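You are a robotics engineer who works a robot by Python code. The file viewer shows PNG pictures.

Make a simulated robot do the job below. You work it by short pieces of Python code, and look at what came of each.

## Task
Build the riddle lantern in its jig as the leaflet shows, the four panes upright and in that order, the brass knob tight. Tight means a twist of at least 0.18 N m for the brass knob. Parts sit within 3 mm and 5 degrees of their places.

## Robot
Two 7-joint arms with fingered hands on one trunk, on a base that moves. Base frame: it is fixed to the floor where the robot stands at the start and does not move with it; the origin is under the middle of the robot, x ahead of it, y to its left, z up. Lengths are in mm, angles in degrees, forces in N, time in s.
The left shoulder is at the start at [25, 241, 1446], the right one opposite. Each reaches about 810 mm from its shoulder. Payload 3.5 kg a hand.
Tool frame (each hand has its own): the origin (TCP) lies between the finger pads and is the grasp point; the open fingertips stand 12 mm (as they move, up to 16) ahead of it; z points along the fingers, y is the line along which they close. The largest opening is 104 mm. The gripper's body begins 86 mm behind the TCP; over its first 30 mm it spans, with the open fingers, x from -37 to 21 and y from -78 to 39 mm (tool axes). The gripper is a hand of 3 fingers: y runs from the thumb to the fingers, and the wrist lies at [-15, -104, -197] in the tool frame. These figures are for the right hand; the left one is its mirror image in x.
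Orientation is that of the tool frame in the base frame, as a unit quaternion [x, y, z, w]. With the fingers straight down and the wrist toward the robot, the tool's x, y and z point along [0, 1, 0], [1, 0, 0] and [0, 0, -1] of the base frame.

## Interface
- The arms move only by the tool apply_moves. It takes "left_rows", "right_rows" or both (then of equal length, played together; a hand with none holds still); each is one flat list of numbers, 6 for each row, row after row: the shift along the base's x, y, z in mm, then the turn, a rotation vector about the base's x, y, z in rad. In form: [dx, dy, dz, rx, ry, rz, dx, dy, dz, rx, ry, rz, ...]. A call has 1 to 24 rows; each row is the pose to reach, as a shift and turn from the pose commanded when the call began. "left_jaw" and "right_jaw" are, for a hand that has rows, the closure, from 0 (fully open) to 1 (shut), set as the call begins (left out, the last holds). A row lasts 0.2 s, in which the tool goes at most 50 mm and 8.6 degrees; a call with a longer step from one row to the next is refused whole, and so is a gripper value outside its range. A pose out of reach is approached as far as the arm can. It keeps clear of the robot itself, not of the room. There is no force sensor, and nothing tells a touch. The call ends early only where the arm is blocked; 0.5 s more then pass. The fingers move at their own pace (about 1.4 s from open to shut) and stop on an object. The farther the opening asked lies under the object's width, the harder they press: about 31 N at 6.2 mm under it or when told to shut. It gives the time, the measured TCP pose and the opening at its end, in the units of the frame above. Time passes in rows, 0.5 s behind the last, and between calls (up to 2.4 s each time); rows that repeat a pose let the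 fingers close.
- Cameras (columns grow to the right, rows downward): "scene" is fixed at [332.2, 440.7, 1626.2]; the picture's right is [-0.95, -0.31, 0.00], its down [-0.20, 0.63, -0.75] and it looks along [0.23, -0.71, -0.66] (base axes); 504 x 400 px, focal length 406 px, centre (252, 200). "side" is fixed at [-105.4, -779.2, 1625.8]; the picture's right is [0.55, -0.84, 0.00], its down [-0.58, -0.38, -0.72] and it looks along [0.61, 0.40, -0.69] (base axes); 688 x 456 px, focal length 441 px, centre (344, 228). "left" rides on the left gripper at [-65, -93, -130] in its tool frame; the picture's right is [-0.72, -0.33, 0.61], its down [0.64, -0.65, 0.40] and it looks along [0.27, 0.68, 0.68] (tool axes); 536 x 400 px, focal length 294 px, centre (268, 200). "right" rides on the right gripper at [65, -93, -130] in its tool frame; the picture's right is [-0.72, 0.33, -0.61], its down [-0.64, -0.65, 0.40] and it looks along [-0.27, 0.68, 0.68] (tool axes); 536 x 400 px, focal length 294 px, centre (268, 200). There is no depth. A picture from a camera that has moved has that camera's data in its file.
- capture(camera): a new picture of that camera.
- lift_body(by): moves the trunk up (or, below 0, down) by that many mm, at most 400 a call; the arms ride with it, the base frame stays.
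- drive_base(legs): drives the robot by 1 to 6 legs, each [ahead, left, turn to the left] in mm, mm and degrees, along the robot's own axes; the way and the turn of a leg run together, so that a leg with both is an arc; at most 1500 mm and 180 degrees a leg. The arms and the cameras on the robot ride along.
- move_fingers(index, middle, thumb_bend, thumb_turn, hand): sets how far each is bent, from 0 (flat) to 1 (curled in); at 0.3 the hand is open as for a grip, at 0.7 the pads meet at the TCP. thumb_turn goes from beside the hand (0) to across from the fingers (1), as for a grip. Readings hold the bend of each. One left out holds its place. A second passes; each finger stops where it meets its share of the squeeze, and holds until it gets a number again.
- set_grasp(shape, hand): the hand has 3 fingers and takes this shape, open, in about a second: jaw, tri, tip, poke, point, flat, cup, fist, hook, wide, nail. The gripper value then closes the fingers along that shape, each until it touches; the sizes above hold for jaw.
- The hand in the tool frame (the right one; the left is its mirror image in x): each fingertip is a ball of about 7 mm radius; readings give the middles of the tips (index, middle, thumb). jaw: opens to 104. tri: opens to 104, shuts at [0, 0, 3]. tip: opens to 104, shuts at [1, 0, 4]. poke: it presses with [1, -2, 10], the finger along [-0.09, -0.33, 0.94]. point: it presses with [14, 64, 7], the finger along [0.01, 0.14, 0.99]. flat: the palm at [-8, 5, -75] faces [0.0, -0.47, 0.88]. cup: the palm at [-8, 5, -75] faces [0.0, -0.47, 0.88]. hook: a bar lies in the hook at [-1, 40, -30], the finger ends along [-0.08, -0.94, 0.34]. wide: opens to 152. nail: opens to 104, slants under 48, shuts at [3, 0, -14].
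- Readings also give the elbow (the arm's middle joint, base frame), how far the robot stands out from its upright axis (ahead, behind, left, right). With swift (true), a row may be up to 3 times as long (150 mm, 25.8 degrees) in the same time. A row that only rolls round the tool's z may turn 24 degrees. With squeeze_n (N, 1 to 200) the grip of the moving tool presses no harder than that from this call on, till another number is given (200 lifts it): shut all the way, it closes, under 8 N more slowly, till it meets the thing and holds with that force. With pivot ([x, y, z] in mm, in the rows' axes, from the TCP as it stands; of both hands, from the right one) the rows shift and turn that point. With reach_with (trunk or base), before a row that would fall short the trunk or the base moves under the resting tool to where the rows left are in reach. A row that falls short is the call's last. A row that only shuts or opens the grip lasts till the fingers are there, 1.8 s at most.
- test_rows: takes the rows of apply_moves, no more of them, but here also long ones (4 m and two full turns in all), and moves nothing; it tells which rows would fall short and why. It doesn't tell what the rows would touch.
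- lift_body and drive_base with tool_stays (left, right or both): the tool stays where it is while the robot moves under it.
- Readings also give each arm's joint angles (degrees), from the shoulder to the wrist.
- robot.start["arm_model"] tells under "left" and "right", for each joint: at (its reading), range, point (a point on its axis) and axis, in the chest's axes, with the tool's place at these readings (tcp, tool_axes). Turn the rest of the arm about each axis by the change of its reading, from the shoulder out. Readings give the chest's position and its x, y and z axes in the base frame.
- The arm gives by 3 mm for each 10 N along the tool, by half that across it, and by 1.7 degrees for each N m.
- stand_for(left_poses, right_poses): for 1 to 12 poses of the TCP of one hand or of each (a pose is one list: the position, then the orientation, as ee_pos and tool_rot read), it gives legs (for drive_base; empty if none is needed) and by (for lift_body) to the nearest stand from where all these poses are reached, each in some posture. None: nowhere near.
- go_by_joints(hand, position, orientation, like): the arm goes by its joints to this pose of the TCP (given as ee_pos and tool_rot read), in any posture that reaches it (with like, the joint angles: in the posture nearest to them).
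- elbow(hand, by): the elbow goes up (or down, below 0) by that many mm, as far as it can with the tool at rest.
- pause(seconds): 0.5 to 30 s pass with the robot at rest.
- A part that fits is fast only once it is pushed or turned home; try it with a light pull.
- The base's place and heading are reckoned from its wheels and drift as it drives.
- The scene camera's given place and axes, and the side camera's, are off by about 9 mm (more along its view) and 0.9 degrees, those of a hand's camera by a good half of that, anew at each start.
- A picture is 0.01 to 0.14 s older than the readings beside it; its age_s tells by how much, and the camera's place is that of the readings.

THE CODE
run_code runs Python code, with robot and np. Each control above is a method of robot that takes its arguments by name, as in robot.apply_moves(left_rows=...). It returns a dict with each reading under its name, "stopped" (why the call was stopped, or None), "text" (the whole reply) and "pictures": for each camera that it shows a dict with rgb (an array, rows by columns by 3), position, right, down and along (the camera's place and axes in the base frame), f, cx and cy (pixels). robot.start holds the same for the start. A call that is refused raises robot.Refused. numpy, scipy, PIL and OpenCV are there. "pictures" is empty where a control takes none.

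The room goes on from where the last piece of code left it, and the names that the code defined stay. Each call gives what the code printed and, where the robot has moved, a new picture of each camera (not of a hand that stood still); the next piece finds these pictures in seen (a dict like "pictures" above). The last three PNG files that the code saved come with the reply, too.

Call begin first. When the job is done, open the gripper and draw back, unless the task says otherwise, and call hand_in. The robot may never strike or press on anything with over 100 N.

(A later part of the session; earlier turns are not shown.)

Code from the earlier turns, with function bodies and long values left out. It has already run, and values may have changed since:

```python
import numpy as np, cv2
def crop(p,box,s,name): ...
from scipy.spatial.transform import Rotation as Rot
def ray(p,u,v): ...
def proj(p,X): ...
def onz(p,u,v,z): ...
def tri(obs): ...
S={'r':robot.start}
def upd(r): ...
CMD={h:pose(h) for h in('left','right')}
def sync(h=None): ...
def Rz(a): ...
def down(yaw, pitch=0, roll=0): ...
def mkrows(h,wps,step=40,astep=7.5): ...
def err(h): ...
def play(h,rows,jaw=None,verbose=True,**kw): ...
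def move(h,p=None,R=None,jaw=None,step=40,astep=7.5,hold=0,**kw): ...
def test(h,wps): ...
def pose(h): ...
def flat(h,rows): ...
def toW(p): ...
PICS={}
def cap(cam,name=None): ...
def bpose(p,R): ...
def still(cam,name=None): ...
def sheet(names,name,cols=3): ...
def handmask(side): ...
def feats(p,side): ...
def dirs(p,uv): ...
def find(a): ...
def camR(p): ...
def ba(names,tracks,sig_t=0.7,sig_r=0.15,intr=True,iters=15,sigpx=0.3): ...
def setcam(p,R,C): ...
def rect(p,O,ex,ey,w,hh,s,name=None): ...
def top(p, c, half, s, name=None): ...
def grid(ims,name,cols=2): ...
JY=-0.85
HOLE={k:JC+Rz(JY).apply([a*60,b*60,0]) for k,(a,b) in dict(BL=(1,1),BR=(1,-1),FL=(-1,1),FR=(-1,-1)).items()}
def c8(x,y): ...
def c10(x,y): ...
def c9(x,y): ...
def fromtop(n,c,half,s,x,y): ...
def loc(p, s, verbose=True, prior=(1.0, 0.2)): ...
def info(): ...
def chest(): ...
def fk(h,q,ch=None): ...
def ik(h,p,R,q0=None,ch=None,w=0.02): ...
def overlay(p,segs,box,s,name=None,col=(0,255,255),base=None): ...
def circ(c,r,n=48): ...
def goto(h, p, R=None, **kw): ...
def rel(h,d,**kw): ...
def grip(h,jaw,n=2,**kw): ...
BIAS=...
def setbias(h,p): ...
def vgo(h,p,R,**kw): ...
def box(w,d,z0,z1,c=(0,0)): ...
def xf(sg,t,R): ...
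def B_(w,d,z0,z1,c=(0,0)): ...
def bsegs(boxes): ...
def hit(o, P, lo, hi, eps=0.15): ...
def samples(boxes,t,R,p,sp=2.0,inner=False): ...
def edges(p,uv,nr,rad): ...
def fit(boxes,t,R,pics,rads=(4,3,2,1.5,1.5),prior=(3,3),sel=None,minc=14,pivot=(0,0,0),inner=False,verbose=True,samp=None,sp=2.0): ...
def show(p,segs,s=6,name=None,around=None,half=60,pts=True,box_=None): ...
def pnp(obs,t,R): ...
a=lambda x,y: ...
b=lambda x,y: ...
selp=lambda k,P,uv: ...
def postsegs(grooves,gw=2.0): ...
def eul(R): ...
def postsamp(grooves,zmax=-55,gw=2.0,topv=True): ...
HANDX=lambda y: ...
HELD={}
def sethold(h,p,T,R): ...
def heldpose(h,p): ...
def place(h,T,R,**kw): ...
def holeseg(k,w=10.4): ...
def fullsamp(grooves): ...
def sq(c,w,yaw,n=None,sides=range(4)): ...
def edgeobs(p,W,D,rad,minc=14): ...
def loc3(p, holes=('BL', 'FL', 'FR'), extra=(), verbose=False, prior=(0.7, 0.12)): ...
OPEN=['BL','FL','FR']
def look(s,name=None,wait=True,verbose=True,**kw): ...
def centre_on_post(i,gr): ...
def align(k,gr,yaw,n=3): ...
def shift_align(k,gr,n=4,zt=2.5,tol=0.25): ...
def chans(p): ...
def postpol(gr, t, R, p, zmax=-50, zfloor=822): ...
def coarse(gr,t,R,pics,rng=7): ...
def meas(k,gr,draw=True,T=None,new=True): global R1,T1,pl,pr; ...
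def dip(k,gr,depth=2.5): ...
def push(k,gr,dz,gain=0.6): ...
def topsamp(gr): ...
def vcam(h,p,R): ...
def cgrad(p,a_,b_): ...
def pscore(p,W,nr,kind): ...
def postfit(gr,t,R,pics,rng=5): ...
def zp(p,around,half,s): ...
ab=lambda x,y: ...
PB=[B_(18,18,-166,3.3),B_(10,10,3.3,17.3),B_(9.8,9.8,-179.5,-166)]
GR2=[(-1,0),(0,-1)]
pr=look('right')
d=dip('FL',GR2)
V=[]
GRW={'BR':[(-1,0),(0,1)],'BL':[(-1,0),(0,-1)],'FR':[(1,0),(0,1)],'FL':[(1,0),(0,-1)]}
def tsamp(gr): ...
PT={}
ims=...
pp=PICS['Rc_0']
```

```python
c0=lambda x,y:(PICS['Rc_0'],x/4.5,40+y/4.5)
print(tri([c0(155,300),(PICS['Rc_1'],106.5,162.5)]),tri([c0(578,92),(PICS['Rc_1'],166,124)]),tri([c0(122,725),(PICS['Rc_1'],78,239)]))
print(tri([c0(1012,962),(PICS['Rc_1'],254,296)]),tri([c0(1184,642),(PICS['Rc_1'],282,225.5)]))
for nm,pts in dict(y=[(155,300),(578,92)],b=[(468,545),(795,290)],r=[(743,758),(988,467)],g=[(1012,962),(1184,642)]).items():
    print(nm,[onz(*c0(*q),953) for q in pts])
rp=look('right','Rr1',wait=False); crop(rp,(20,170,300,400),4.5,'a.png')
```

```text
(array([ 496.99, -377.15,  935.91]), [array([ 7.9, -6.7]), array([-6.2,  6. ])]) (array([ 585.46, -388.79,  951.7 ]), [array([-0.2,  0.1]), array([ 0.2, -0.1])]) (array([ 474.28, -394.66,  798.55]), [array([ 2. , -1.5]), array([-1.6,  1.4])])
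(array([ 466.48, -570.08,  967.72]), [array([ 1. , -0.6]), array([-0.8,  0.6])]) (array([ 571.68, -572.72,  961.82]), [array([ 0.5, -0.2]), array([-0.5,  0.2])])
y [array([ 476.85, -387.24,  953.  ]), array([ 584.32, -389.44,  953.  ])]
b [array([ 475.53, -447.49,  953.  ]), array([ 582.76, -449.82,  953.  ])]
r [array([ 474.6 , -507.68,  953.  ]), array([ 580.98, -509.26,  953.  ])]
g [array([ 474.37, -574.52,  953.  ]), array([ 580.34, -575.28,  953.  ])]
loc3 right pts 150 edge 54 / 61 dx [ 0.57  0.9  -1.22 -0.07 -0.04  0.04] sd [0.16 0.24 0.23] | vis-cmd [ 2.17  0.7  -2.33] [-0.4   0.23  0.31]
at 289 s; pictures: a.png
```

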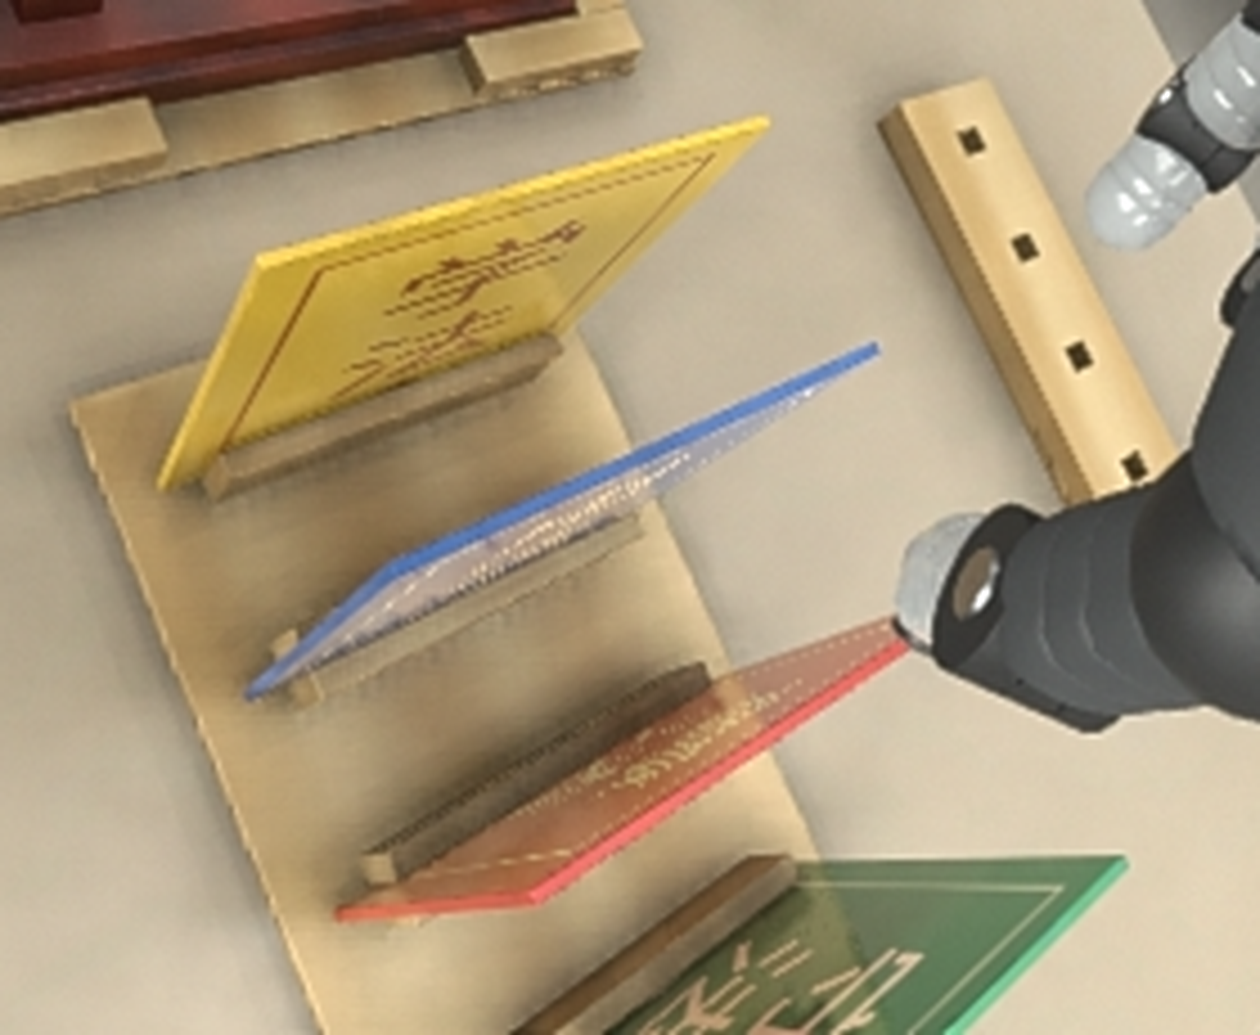

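```python
c1=lambda x,y:(rp,20+x/4.5,170+y/4.5)
for nm,prs in dict(y=[((155,300),(260,261)),((578,92),(768,122)),((122,725),(164,487))],b=[((468,545),(385,572)),((795,290),(879,347)),((337,868),(250,696))],r=[((743,758),(533,897)),((532,1000),(338,914))],g=[((1184,642),(1128,862))]).items():
    for a_,b_ in prs: print(nm,*tri([c0(*a_),c1(*b_)]))
```

```text
y [ 476.43 -387.56  953.67] [array([-0., -0.]), array([0., 0.])]
y [ 585.36 -389.1   952.1 ] [array([0.1, 0.1]), array([-0.1, -0.1])]
y [ 477.54 -390.71  782.8 ] [array([0.4, 0.1]), array([-0.3, -0.2])]
b [ 474.3  -447.66  954.82] [array([-0.4, -0.1]), array([0.3, 0.2])]
b [ 587.27 -448.94  948.85] [array([0., 0.]), array([-0., -0.])]
b [ 476.8  -451.12  783.66] [array([0., 0.]), array([-0., -0.])]
r [ 475.31 -507.76  951.86] [array([0., 0.]), array([-0., -0.])]
r [ 475.86 -511.37  783.63] [array([-0.3, -0.1]), array([0.2, 0.2])]
g [ 584.97 -577.25  949.1 ] [array([0.5, 0.1]), array([-0.5, -0.4])]
at 289 s; pictures: none, as the robot has not moved
```

```python
def panebox(w=108.5,hh=168,th=3): return [B_(w,th,-hh,0)]   # x along the width, origin at the middle of the top edge
PANE={'y':([530.9,-388.3,952],-1.1),'b':([529.9,-448.3,952],-1.2),'r':([529.2,-508.6,952],-1.2),'g':([528.5,-576,952],1.4)}
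vs=[PICS['Rc_0'],PICS['Rc_1'],rp,PICS['Rs3'],PICS['Rm2']]
for p in vs: p['mask']=handmask('right');p['side']='right'
PP={}
def sel_r(k,P,uv): return (P[:,2]>-130)|((P[:,0]<-50)&(P[:,2]>-166))
for nm,(t,lean) in PANE.items():
    R=Rz(-0.9)*Rot.from_euler('x',lean,degrees=True)
    for w in((107.5,108,108.5,109,109.5) if nm=='y' else (108.5,)):
        T,Q=fit(panebox(w),t,R,vs if nm=='y' else vs[:3],rads=(2,1.5,1.2,1.2),sel=sel_r,prior=(2,1.5));print(nm,w,T,eul(Q))
    PP[nm]=(T,Q)
sg=np.concatenate([xf(bsegs(panebox()),*PP[n]) for n in PP])
show(PICS['Rc_0'],sg,4.5,'a.png',box_=(0,40,290,320),pts=False);
```

```text
fit n [201, 193, 201, 154, 24] inl 0.98 med 0.09 dx [-1.28 -0.66  2.52  0.12 -0.06  0.17] sd [0.1  0.05 0.16 0.04 0.07 0.03]
y 107.5 [ 529.62 -388.96  954.52] [-0.98 -0.06 -0.73]
fit n [202, 195, 202, 153, 25] inl 0.98 med 0.12 dx [-1.01 -0.56  2.28  0.1  -0.01  0.26] sd [0.11 0.05 0.15 0.05 0.08 0.03]
y 108 [ 529.89 -388.86  954.28] [-1.   -0.01 -0.64]
fit n [202, 199, 202, 150, 26] inl 0.93 med 0.12 dx [-0.76 -0.48  2.04  0.15 -0.06  0.38] sd [0.11 0.05 0.16 0.05 0.08 0.03]
y 108.5 [ 530.14 -388.78  954.04] [-0.95 -0.06 -0.52]
fit n [202, 200, 202, 147, 27] inl 0.9 med 0.12 dx [-0.51 -0.37  1.71  0.16 -0.08  0.51] sd [0.11 0.05 0.18 0.05 0.08 0.03]
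y 109 [ 530.39 -388.67  953.71] [-0.94 -0.07 -0.39]
fit n [202, 200, 202, 145, 27] inl 0.86 med 0.12 dx [-0.2  -0.22  1.23  0.13 -0.04  0.63] sd [0.12 0.06 0.2  0.05 0.08 0.03]
y 109.5 [ 530.7  -388.52  953.23] [-0.97 -0.04 -0.27]
fit n [201, 273, 164] inl 0.9 med 0.17 dx [-1.11 -0.4   2.46  0.06  0.27  0.22] sd [0.24 0.04 0.31 0.05 0.19 0.04]
b 108.5 [ 528.79 -448.7   954.46] [-1.14  0.27 -0.68]
fit n [200, 201, 188] inl 0.9 med 0.15 dx [ 0.23  0.17  2.28 -0.23 -0.24  0.07] sd [0.19 0.07 0.45 0.06 0.14 0.04]
r 108.5 [ 529.43 -508.43  954.28] [-1.43 -0.25 -0.83]
fit n [202, 188, 32] inl 0.82 med 0.09 dx [ 0.34  0.51 -0.25 -0.13  0.03 -0.04] sd [0.28 0.17 0.38 0.13 0.19 0.06]
g 108.5 [ 528.84 -575.49  951.75] [ 1.27  0.03 -0.94]
at 289 s; pictures: a.png
```

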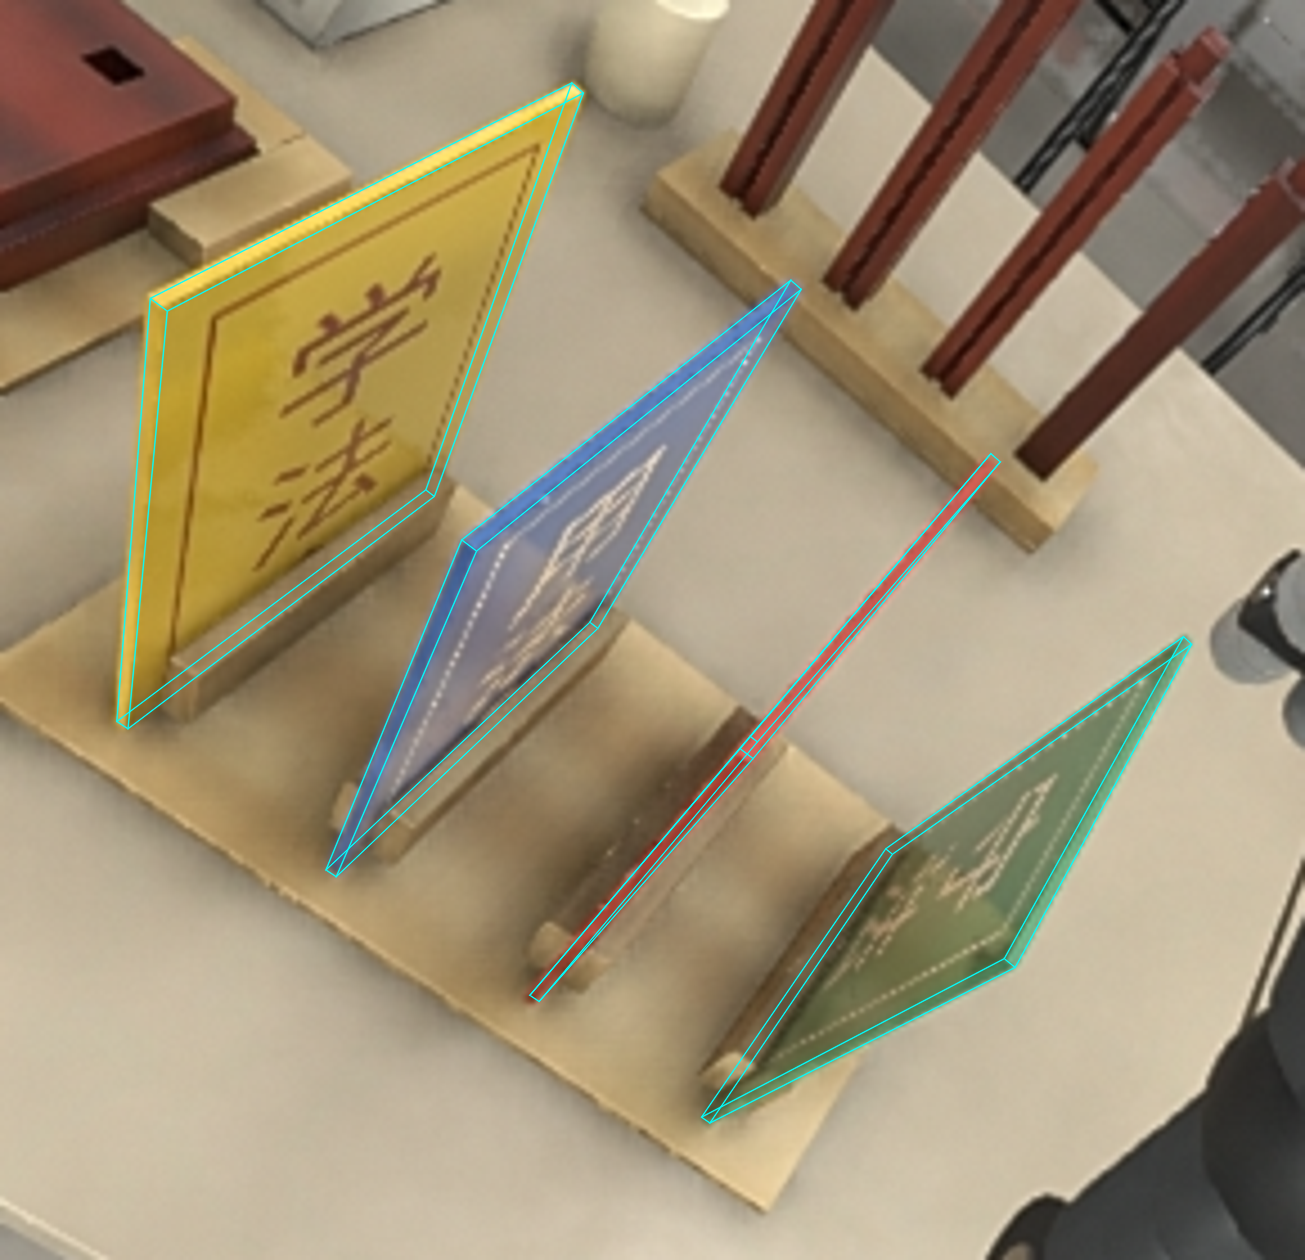

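```python
PANEB=panebox(107.3,169.5,3)
move('left',[450,20,1060],down(-15,10))
r=upd(robot.set_grasp(shape='jaw',hand='right'))
BIAS['right']=(np.array([2.3,-0.3,-2.2]),Rot.from_rotvec(np.radians([-0.2,0.1,0.3])))
vgo('right',[528,-448.7,1010],down(89.2),jaw=0.7,step=25)
pr=look('right');setbias('right',pr);info();print(S['r']['right_fingertips'])
vgo('right',[528,-448.7,941],down(89.2),step=15)
pr=look('right');pr['mask']=handmask('right')
T1,R1=fit(PANEB,[529,-448.7,954.5],PP['b'][1],[pr],rads=(3,2,1.5,1.2),sel=sel_r,prior=((2,2,0.3),0.3));print(T1-pr['vt'][0])
show(pr,xf(bsegs(PANEB),T1,R1),4,'a.png',box_=(60,90,360,390));
```

```text
left at [ 476.68  -89.45 1058.7 ] err [  26.68 -109.45   -1.3 ] [-0.18  0.26 -0.41] gap 30.1 t 290.1
right at [ 527.18 -448.15 1010.  ] err [ 1.48  0.25 -2.2 ] [0.01 0.25 0.3 ] gap 32.6 t 293.7
loc3 right pts 0 edge 32 / 41 dx [ 0.42 -0.31 -0.15 -0.1  -0.06 -0.07] sd [0.59 0.66 0.63] | vis-cmd [ 3.98  0.92 -1.28] [-0.19  0.05  0.17]
left tcp [ 476.97  -88.81 1058.1 ] elbow [ 323.32  213.6  1118.  ] q [50.8, 39.7, -55.8, 143.7, 26.7, -97.6, 60.1]
right tcp [ 527.23 -448.02 1010.1 ] elbow [ 292.55 -685.95 1207.1 ] q [68.2, 58.8, -66.7, 95.4, 108.6, -71.4, -60.5]
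chest [ 109.67 -198.2  1277.4 ] bow 4.467867826926502 [[0.9338, -0.3493, -0.0779], [0.3503, 0.9366, 0.0], [0.0729, -0.0273, 0.997]] [-370.0, 384.0]
[[5.8, 21.8, 3.9], [-11.2, 22.3, 3.4], [-0.5, -23.0, 2.9]]
right at [ 526.84 -450.41  938.7 ] err [ 2.82 -0.79 -3.58] [0.02 0.2  0.17] gap 32.6 t 295.6
loc3 right pts 2 edge 16 / 22 dx [-0.31 -0.3  -0.14 -0.02  0.03  0.01] sd [0.57 0.58 0.61] | vis-cmd [ 1.78 -0.28 -2.1 ] [-0.07  0.02  0.16]
fit n [109] inl 0.99 med 0.09 dx [-1.26 -0.73 -0.02 -0.04 -0.28 -0.08] sd [0.07 0.28 0.3  0.3  0.06 0.21]
[ 1.94  0.47 14.31]
at 296 s; pictures: scene, right, left, side, a.png
```

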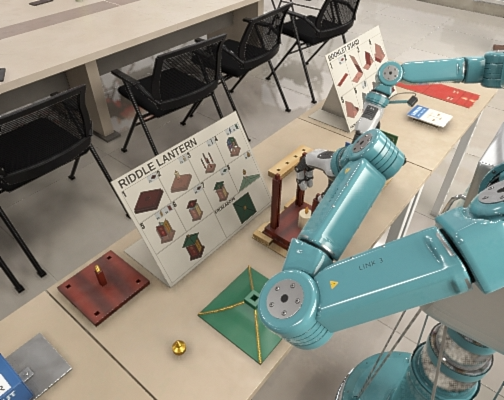

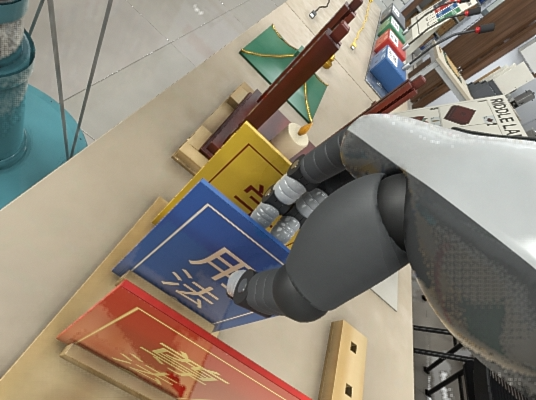

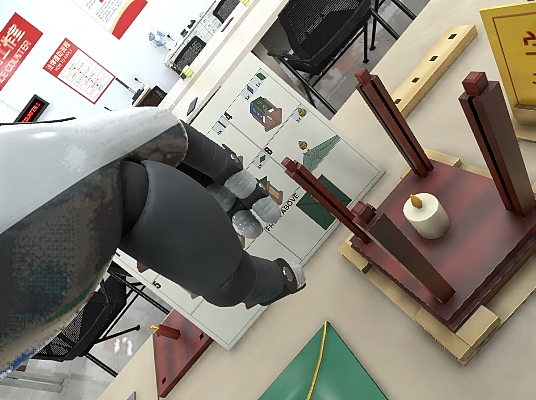

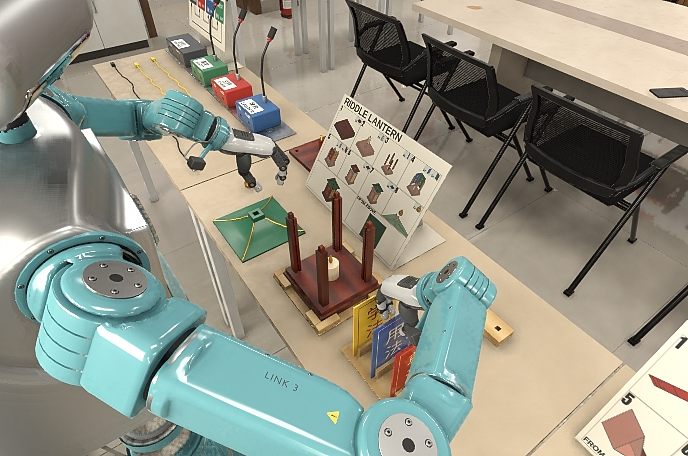

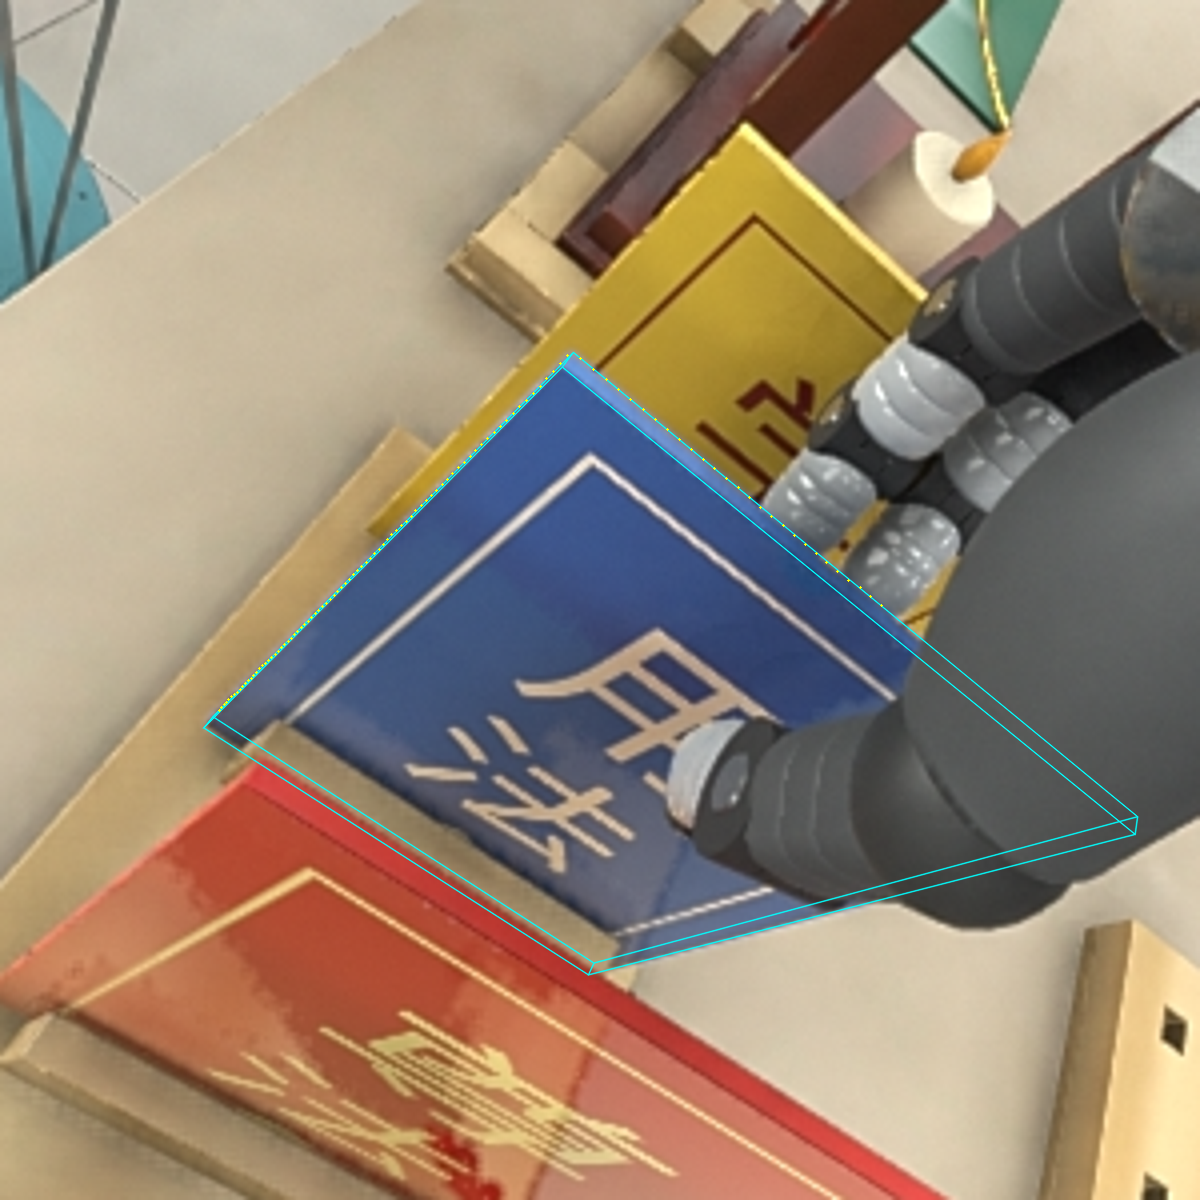

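```python
def play(h,rows,jaw=None,verbose=True,**kw):
    for i in range(0,len(rows),24):
        ch=rows[i:i+24]
        a={h+'_rows':flat(h,ch)}
        if jaw is not None: a[h+'_jaw']=float(jaw)
        r=upd(robot.apply_moves(**a,**kw))
        CMD[h]=ch[-1]; e=err(h)
        if r.get('stopped') or np.linalg.norm(e[0])>12 or np.linalg.norm(e[1])>4:
            print('SHORT',e,[l for l in r['text'].split('\n') if ':' not in l[:28] or 'short' in l]); sync(h); raise RuntimeError('fell short')
    e=err(h)
    if verbose: print(h,'at',pose(h)[0],'err',e[0],e[1],'gap',r[h+'_finger_gap'],'t',r['clock'])
    return r
sync('left')
rel('left',[30,20,10]); 
move('left',[540,40,1070],down(-20,10)); info()
rel('right',[0.8,0.6,0],verbose=False)
grip('right',0.85,n=2)
grip('right',1.0,n=5,squeeze_n=25)
pr=look('right');pr['mask']=handmask('right')
show(pr,xf(bsegs(PANEB),T1,R1),4,'a.png',box_=(60,90,360,390),pts=False);
```

```text
left at [ 506.34  -69.67 1067.5 ] err [-0.66 -0.77 -0.7 ] [-0.01  0.16 -0.  ] gap 30.1 t 296.8
left at [ 538.82   39.81 1070.1 ] err [-1.18 -0.19  0.1 ] [ 0.37 -0.03  0.06] gap 30.1 t 297.9
left tcp [ 538.82   39.81 1070.1 ] elbow [ 237.04  308.47 1184.9 ] q [46.3, 66.5, -41.1, 131.5, 50.6, -65.8, 38.7]
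right tcp [ 526.61 -450.92  938.9 ] elbow [ 294.22 -678.39 1182.2 ] q [62.3, 56.9, -70.4, 91.0, 107.0, -64.5, -67.2]
chest [ 110.68 -199.21 1274.9 ] bow 4.525340510789646 [[0.9337, -0.3493, -0.0789], [0.3504, 0.9366, 0.0002], [0.0738, -0.0279, 0.9969]] [-370.0, 384.0]
right at [ 526.63 -450.7   939.2 ] err [ 1.81 -1.68 -3.08] [0.02 0.2  0.17] gap 14.6 t 299.9
tips [[5.7, 15.5, 4.4], [-10.8, 14.6, 4.9], [-0.2, -14.7, 3.5]] [0.64, 0.64, 0.65, 1.0]
right at [ 526.28 -450.62  939.1 ] err [ 1.46 -1.6  -3.18] [0.02 0.2  0.17] gap 0.0 t 301.5
tips [[7.8, 6.0, 4.4], [-10.6, 5.2, 4.2], [0.6, -5.6, 3.0]] [0.7, 0.7, 0.7, 1.0]
loc3 right pts 1 edge 16 / 21 dx [-0.13 -0.37 -0.52 -0.15  0.06 -0.01] sd [0.63 0.66 0.61] | vis-cmd [ 1.99  0.53 -2.41] [-0.12  0.06  0.15]
at 302 s; pictures: scene, right, left, side, a.png
```

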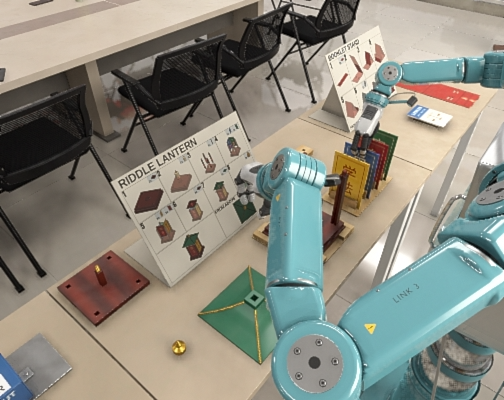

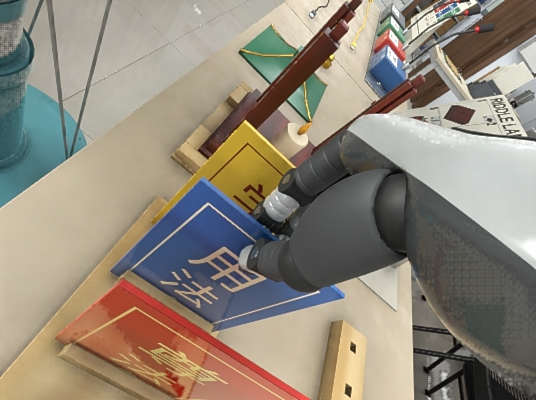

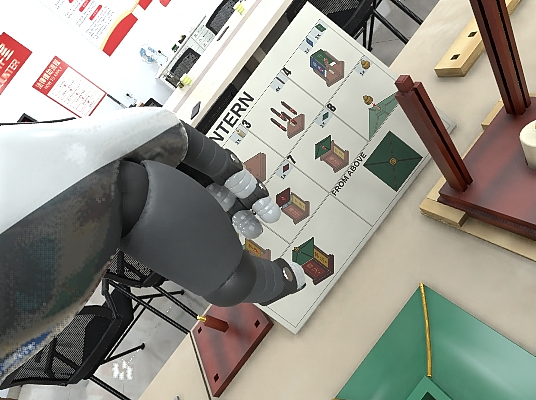

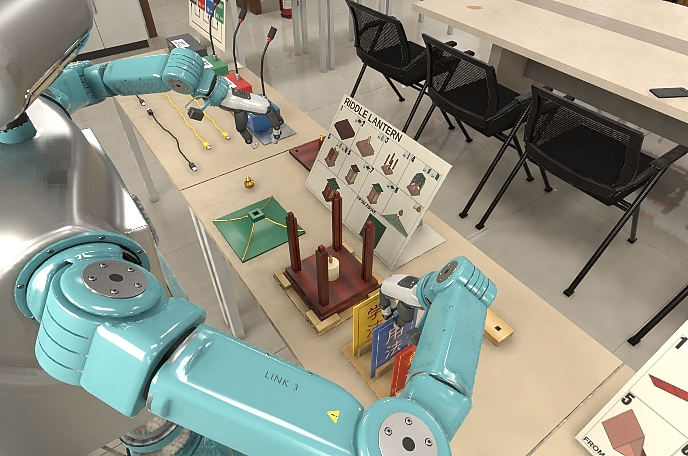

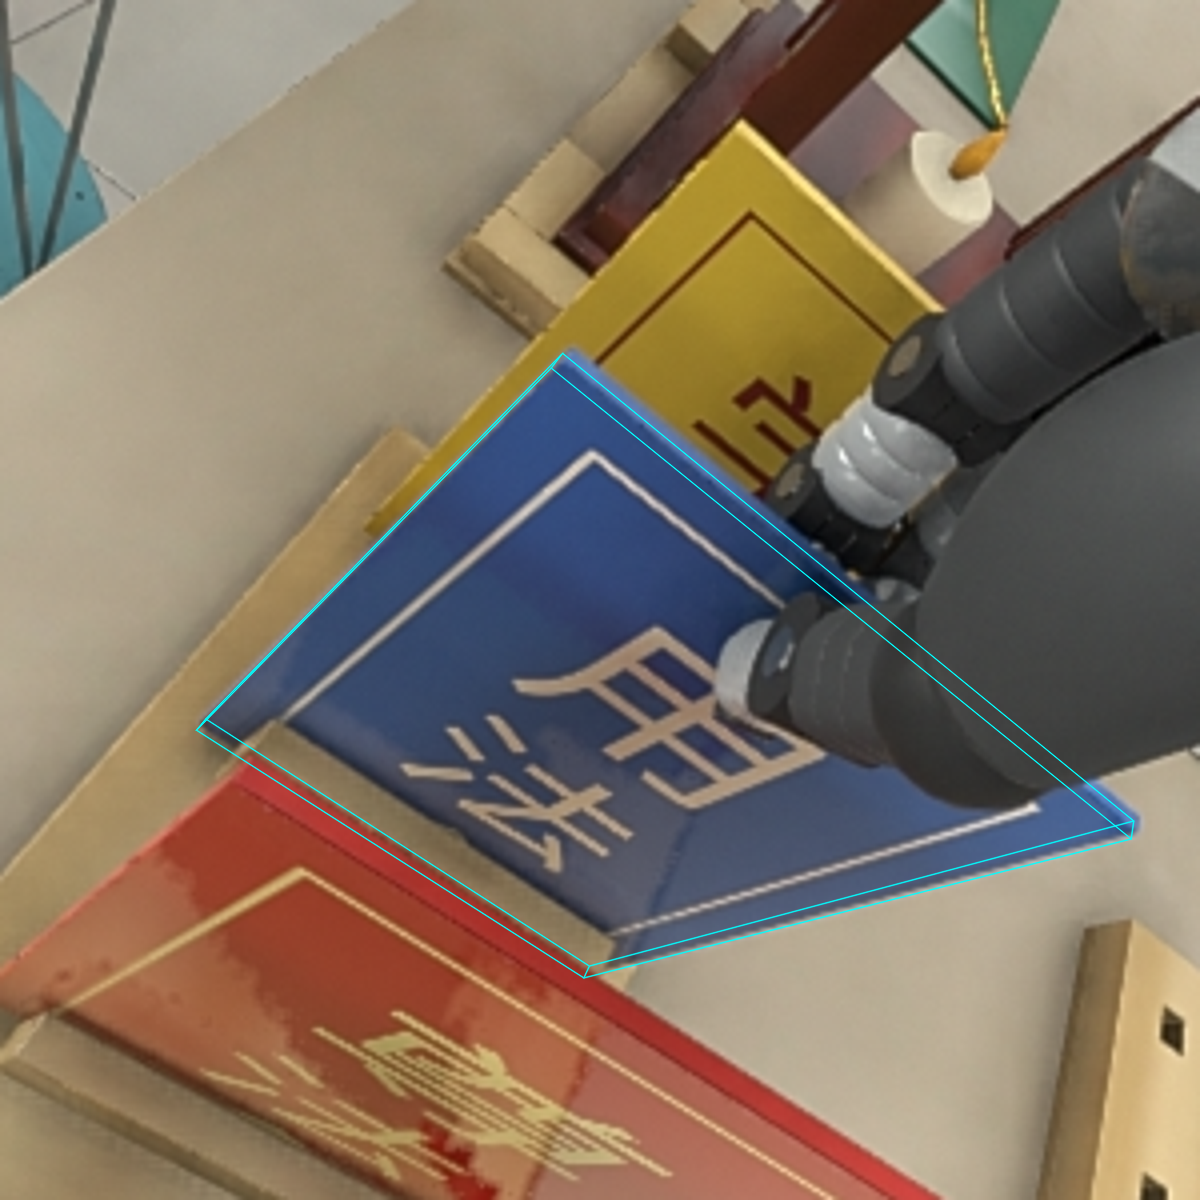

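```python
def panemask(p):
    m=np.full((400,536),255,np.uint8)
    if p['side']=='right':
        cv2.fillPoly(m,[np.array([(536,130),(470,120),(360,106),(335,125),(290,160),(245,212),(262,232),(232,250),(236,272),(290,298),(325,292),(345,280),(410,275),(430,330),(480,400),(536,400)],np.int32)],0)
    else: m=handmask('left')
    p['mask']=m
panemask(pr)
T1,R1=fit(PANEB,T1,R1,[pr],rads=(3,2,1.5,1.2),sel=lambda k,P,uv:P[:,2]>-140,prior=((2,2,0.5),1)); sethold('right',pr,T1,R1); print(HELD['right'][0],eul(HELD['right'][1]))
rel('right',[0,0,40],step=6)
rel('right',[0,0,150],step=20)
pr=look('right');panemask(pr)
T1,R1=fit(PANEB,*heldpose('right',pr),[pr],rads=(8,5,3,2,1.5,1.2),prior=((2,2,1),4)); sethold('right',pr,T1,R1); print(HELD['right'][0],eul(HELD['right'][1]),eul(R1))
show(pr,xf(bsegs(PANEB),T1,R1),4,'a.png',box_=(60,90,360,390));info()
test('right',[([528,-448,1190],down(89)),([552,-142,1190],down(89)),([552,-142,1140],down(89)),([552,-142,975],down(89))])
```

```text
fit n [159] inl 0.97 med 0.04 dx [ 0.33  0.07 -0.17 -0.17  0.15  1.13] sd [0.08 0.23 0.44 0.1  0.06 0.23]
[ -1.27  -0.83 -14.45] [178.59  -0.13 178.8 ]
right at [ 526.77 -450.22  979.3 ] err [ 1.95 -1.2  -2.98] [0.02 0.2  0.17] gap 0.0 t 303.8
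right at [ 525.34 -448.94 1130.1 ] err [ 0.52  0.08 -2.18] [0.02 0.2  0.17] gap 0.0 t 305.9
loc3 right pts 3 edge 42 / 49 dx [-0.44 -0.21 -0.24 -0.06  0.11  0.04] sd [0.62 0.64 0.65] | vis-cmd [ 1.88  1.06 -3.79] [-0.07  0.2   0.17]
fit n [239] inl 0.95 med 0.07 dx [ 0.02  0.97  1.43 -0.53 -0.34 -1.81] sd [0.09 0.14 0.26 0.04 0.04 0.11]
[ -1.27   0.15 -15.88] [ 178.07    0.22 -179.39] [-1.82 -0.07 -1.42]
left tcp [ 538.94   39.75 1070.3 ] elbow [ 241.34  311.25 1183.4 ] q [46.3, 66.4, -41.2, 131.4, 50.4, -65.9, 38.8]
right tcp [ 525.46 -449.   1129.6 ] elbow [ 305.85 -684.41 1246.3 ] q [81.2, 58.7, -62.1, 96.5, 114.3, -84.0, -51.0]
chest [ 110.4  -199.32 1274.4 ] bow 4.496603602142337 [[0.9337, -0.3492, -0.0784], [0.3503, 0.9366, 0.0], [0.0734, -0.0275, 0.9969]] [-370.0, 384.0]
every row is in reach
right fingertips at the last pose, as now bent (base frame): [[466.0, -319.0, 968.0], [482.0, -325.0, 968.0], [467.0, -332.0, 970.0]]
at 306 s; pictures: scene, right, side, a.png
```

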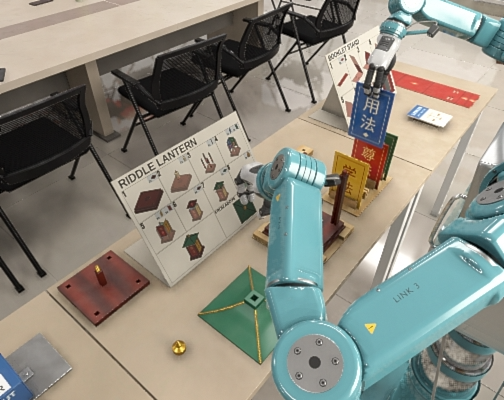

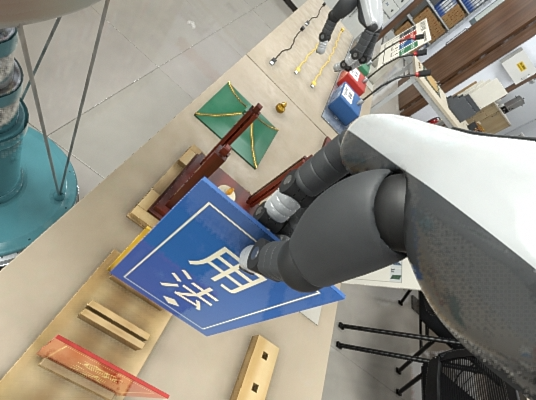

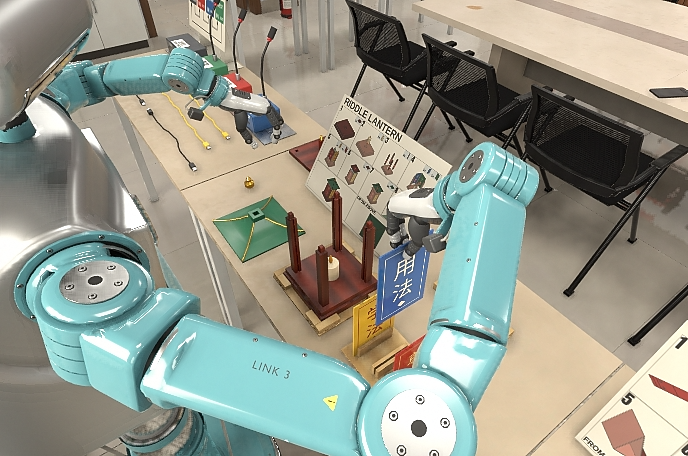

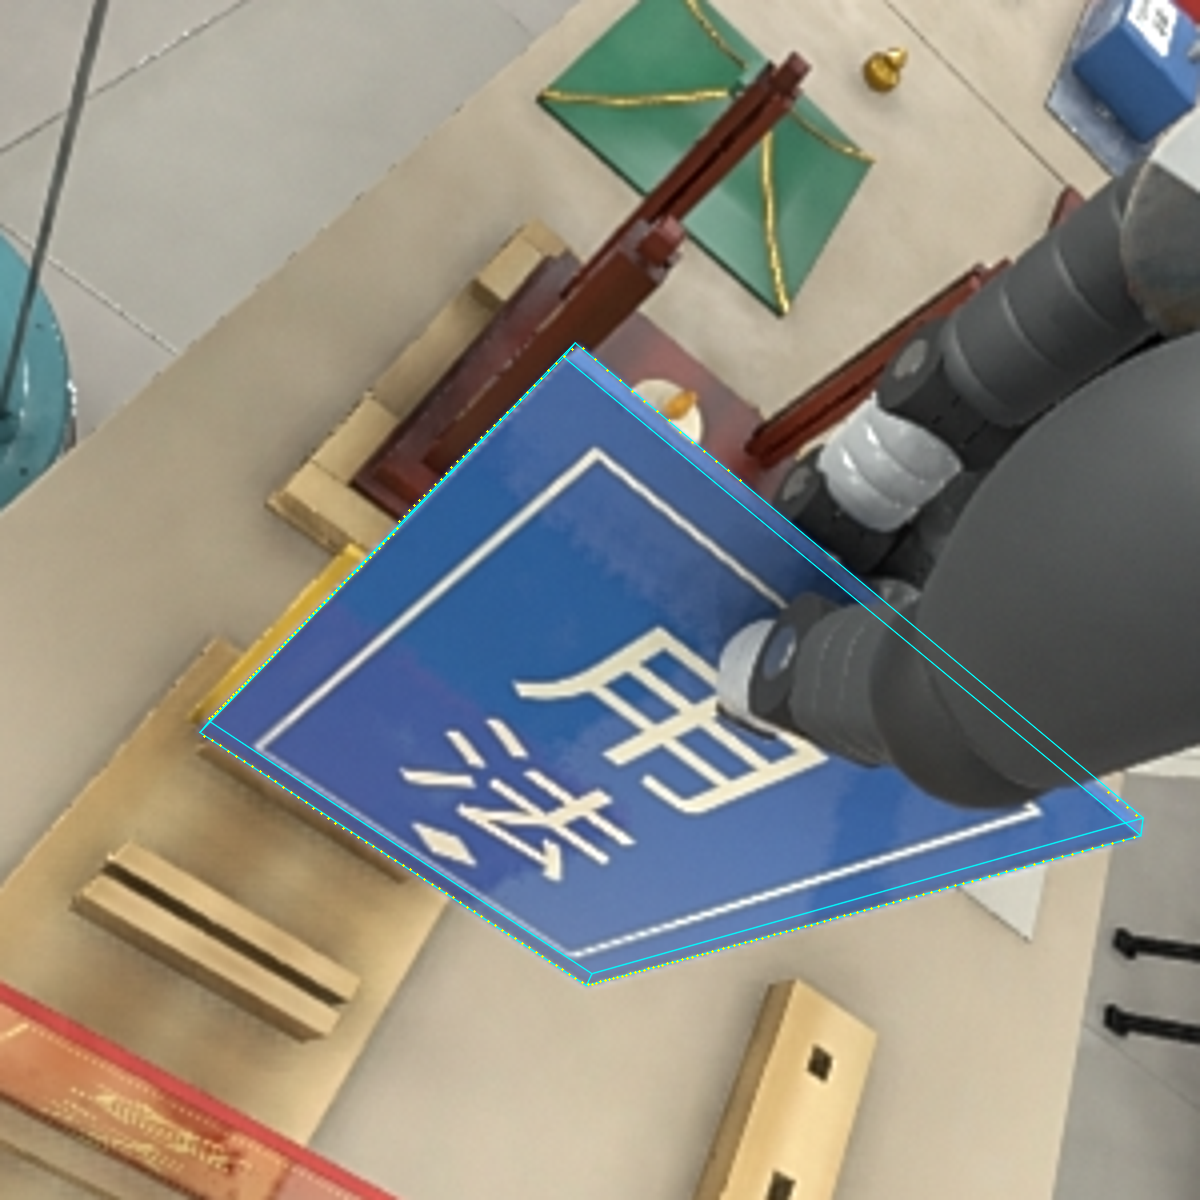

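```python
r=upd(robot.lift_body(by=70,tool_stays='both'))
def slot(a_,b_,PT=PT):
    # middle and direction of the line between two grooves, at the height of the shoulders
    (Ta,Ra),(Tb,Rb)=PT[a_],PT[b_]; d=Tb-Ta; d/=np.linalg.norm(d); n=np.round(d)
    A=Ta+Ra.apply(n*7.6+[0,0,3.3]); B=Tb+Rb.apply(-n*7.6+[0,0,3.3]); return A,B
A,B=slot('FL','BL');print(A,B)
def slotpose(A,B,h,tilt=0):
    yaw=np.degrees(np.arctan2(*(B-A)[[1,0]])); R=Rz(yaw)*Rot.from_euler('y',tilt,degrees=True)
    return (A+B)/2+[0,0,h]+R.apply([0,0,169.5]),R
move('right',[528,-448,1195],step=25)
place('right',*slotpose(A,B,40),step=25)
place('right',*slotpose(A,B,20),step=10)
c=vcam('left',[520,-20,1010],down(-40,20));print(proj(c,A),proj(c,B),proj(c,A+[0,0,100]))
move('left',[520,-20,1010],down(-40,20));info()
pr=look('right');pl=look('left',wait=False);panemask(pr);panemask(pl)
T1,R1=fit(PANEB,*heldpose('right',pr),[pr,pl],rads=(4,3,2,1.5,1.2),prior=((2,2,1),3));print(T1,eul(R1))
sg=np.concatenate([xf(bsegs(PANEB),T1,R1)]+[xf(postsegs(GRW[k]),*PT[k]) for k in('FL','BL')])
show(pr,sg,6,'a.png',box_=(70,200,270,380));show(pl,sg,5,'b.png',box_=(260,40,500,260));
```

```text
[ 500.25 -141.43  989.55] [ 604.94 -142.75  989.03]
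right at [ 529.36 -448.29 1193.1 ] err [ 1.36 -0.29 -1.9 ] [0.02 0.2  0.06] gap 0.0 t 309.3
right at [ 551.41 -143.81 1186.6 ] err [ 2.03 -1.06 -0.12] [-0.59 -0.1   0.05] gap 0.0 t 312.3
right at [ 550.61 -144.54 1164.3 ] err [ 1.23 -1.78 -2.42] [-0.48 -0.08  0.05] gap 0.0 t 313.6
[390.37 113.47] [298.58 144.12] [297.52 -14.01]
left at [ 519.88  -19.72 1009.7 ] err [-0.12  0.28 -0.3 ] [ 0.16 -0.28  0.59] gap 30.1 t 314.7
left tcp [ 519.88  -19.72 1009.7 ] elbow [ 207.41  292.33 1203.5 ] q [29.2, 61.2, -53.9, 119.3, 35.6, -28.5, 24.1]
right tcp [ 550.32 -142.3  1164.4 ] elbow [ 414.85 -485.23 1308.5 ] q [84.1, 13.3, -74.5, 78.3, 96.9, -67.1, -29.0]
chest [  97.03 -197.78 1344.8 ] bow 2.464478387404561 [[0.9358, -0.35, -0.043], [0.3503, 0.9366, -0.0001], [0.0403, -0.0149, 0.9991]] [-440.0, 314.0]
loc3 right pts 82 edge 54 / 61 dx [ 0.55 -0.73 -0.26 -0.07 -0.12  0.14] sd [0.5  0.46 0.38] | vis-cmd [ 1.34 -0.53 -1.92] [-0.57 -0.35  0.17]
loc3 left pts 125 edge 57 / 59 dx [ 0.19 -0.45 -0.36 -0.08  0.02  0.06] sd [0.17 0.28 0.19] | vis-cmd [-0.32 -0.87 -1.27] [-0.03 -0.23  0.63]
fit n [239, 155] inl 0.65 med 0.23 dx [ 0.51  0.37 -0.51 -0.38  0.24 -0.16] sd [0.09 0.09 0.08 0.04 0.05 0.06]
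[ 552.41 -143.17 1180.17] [-0.88 -0.31 -0.87]
at 315 s; pictures: scene, right, left, side, a.png, b.png
```

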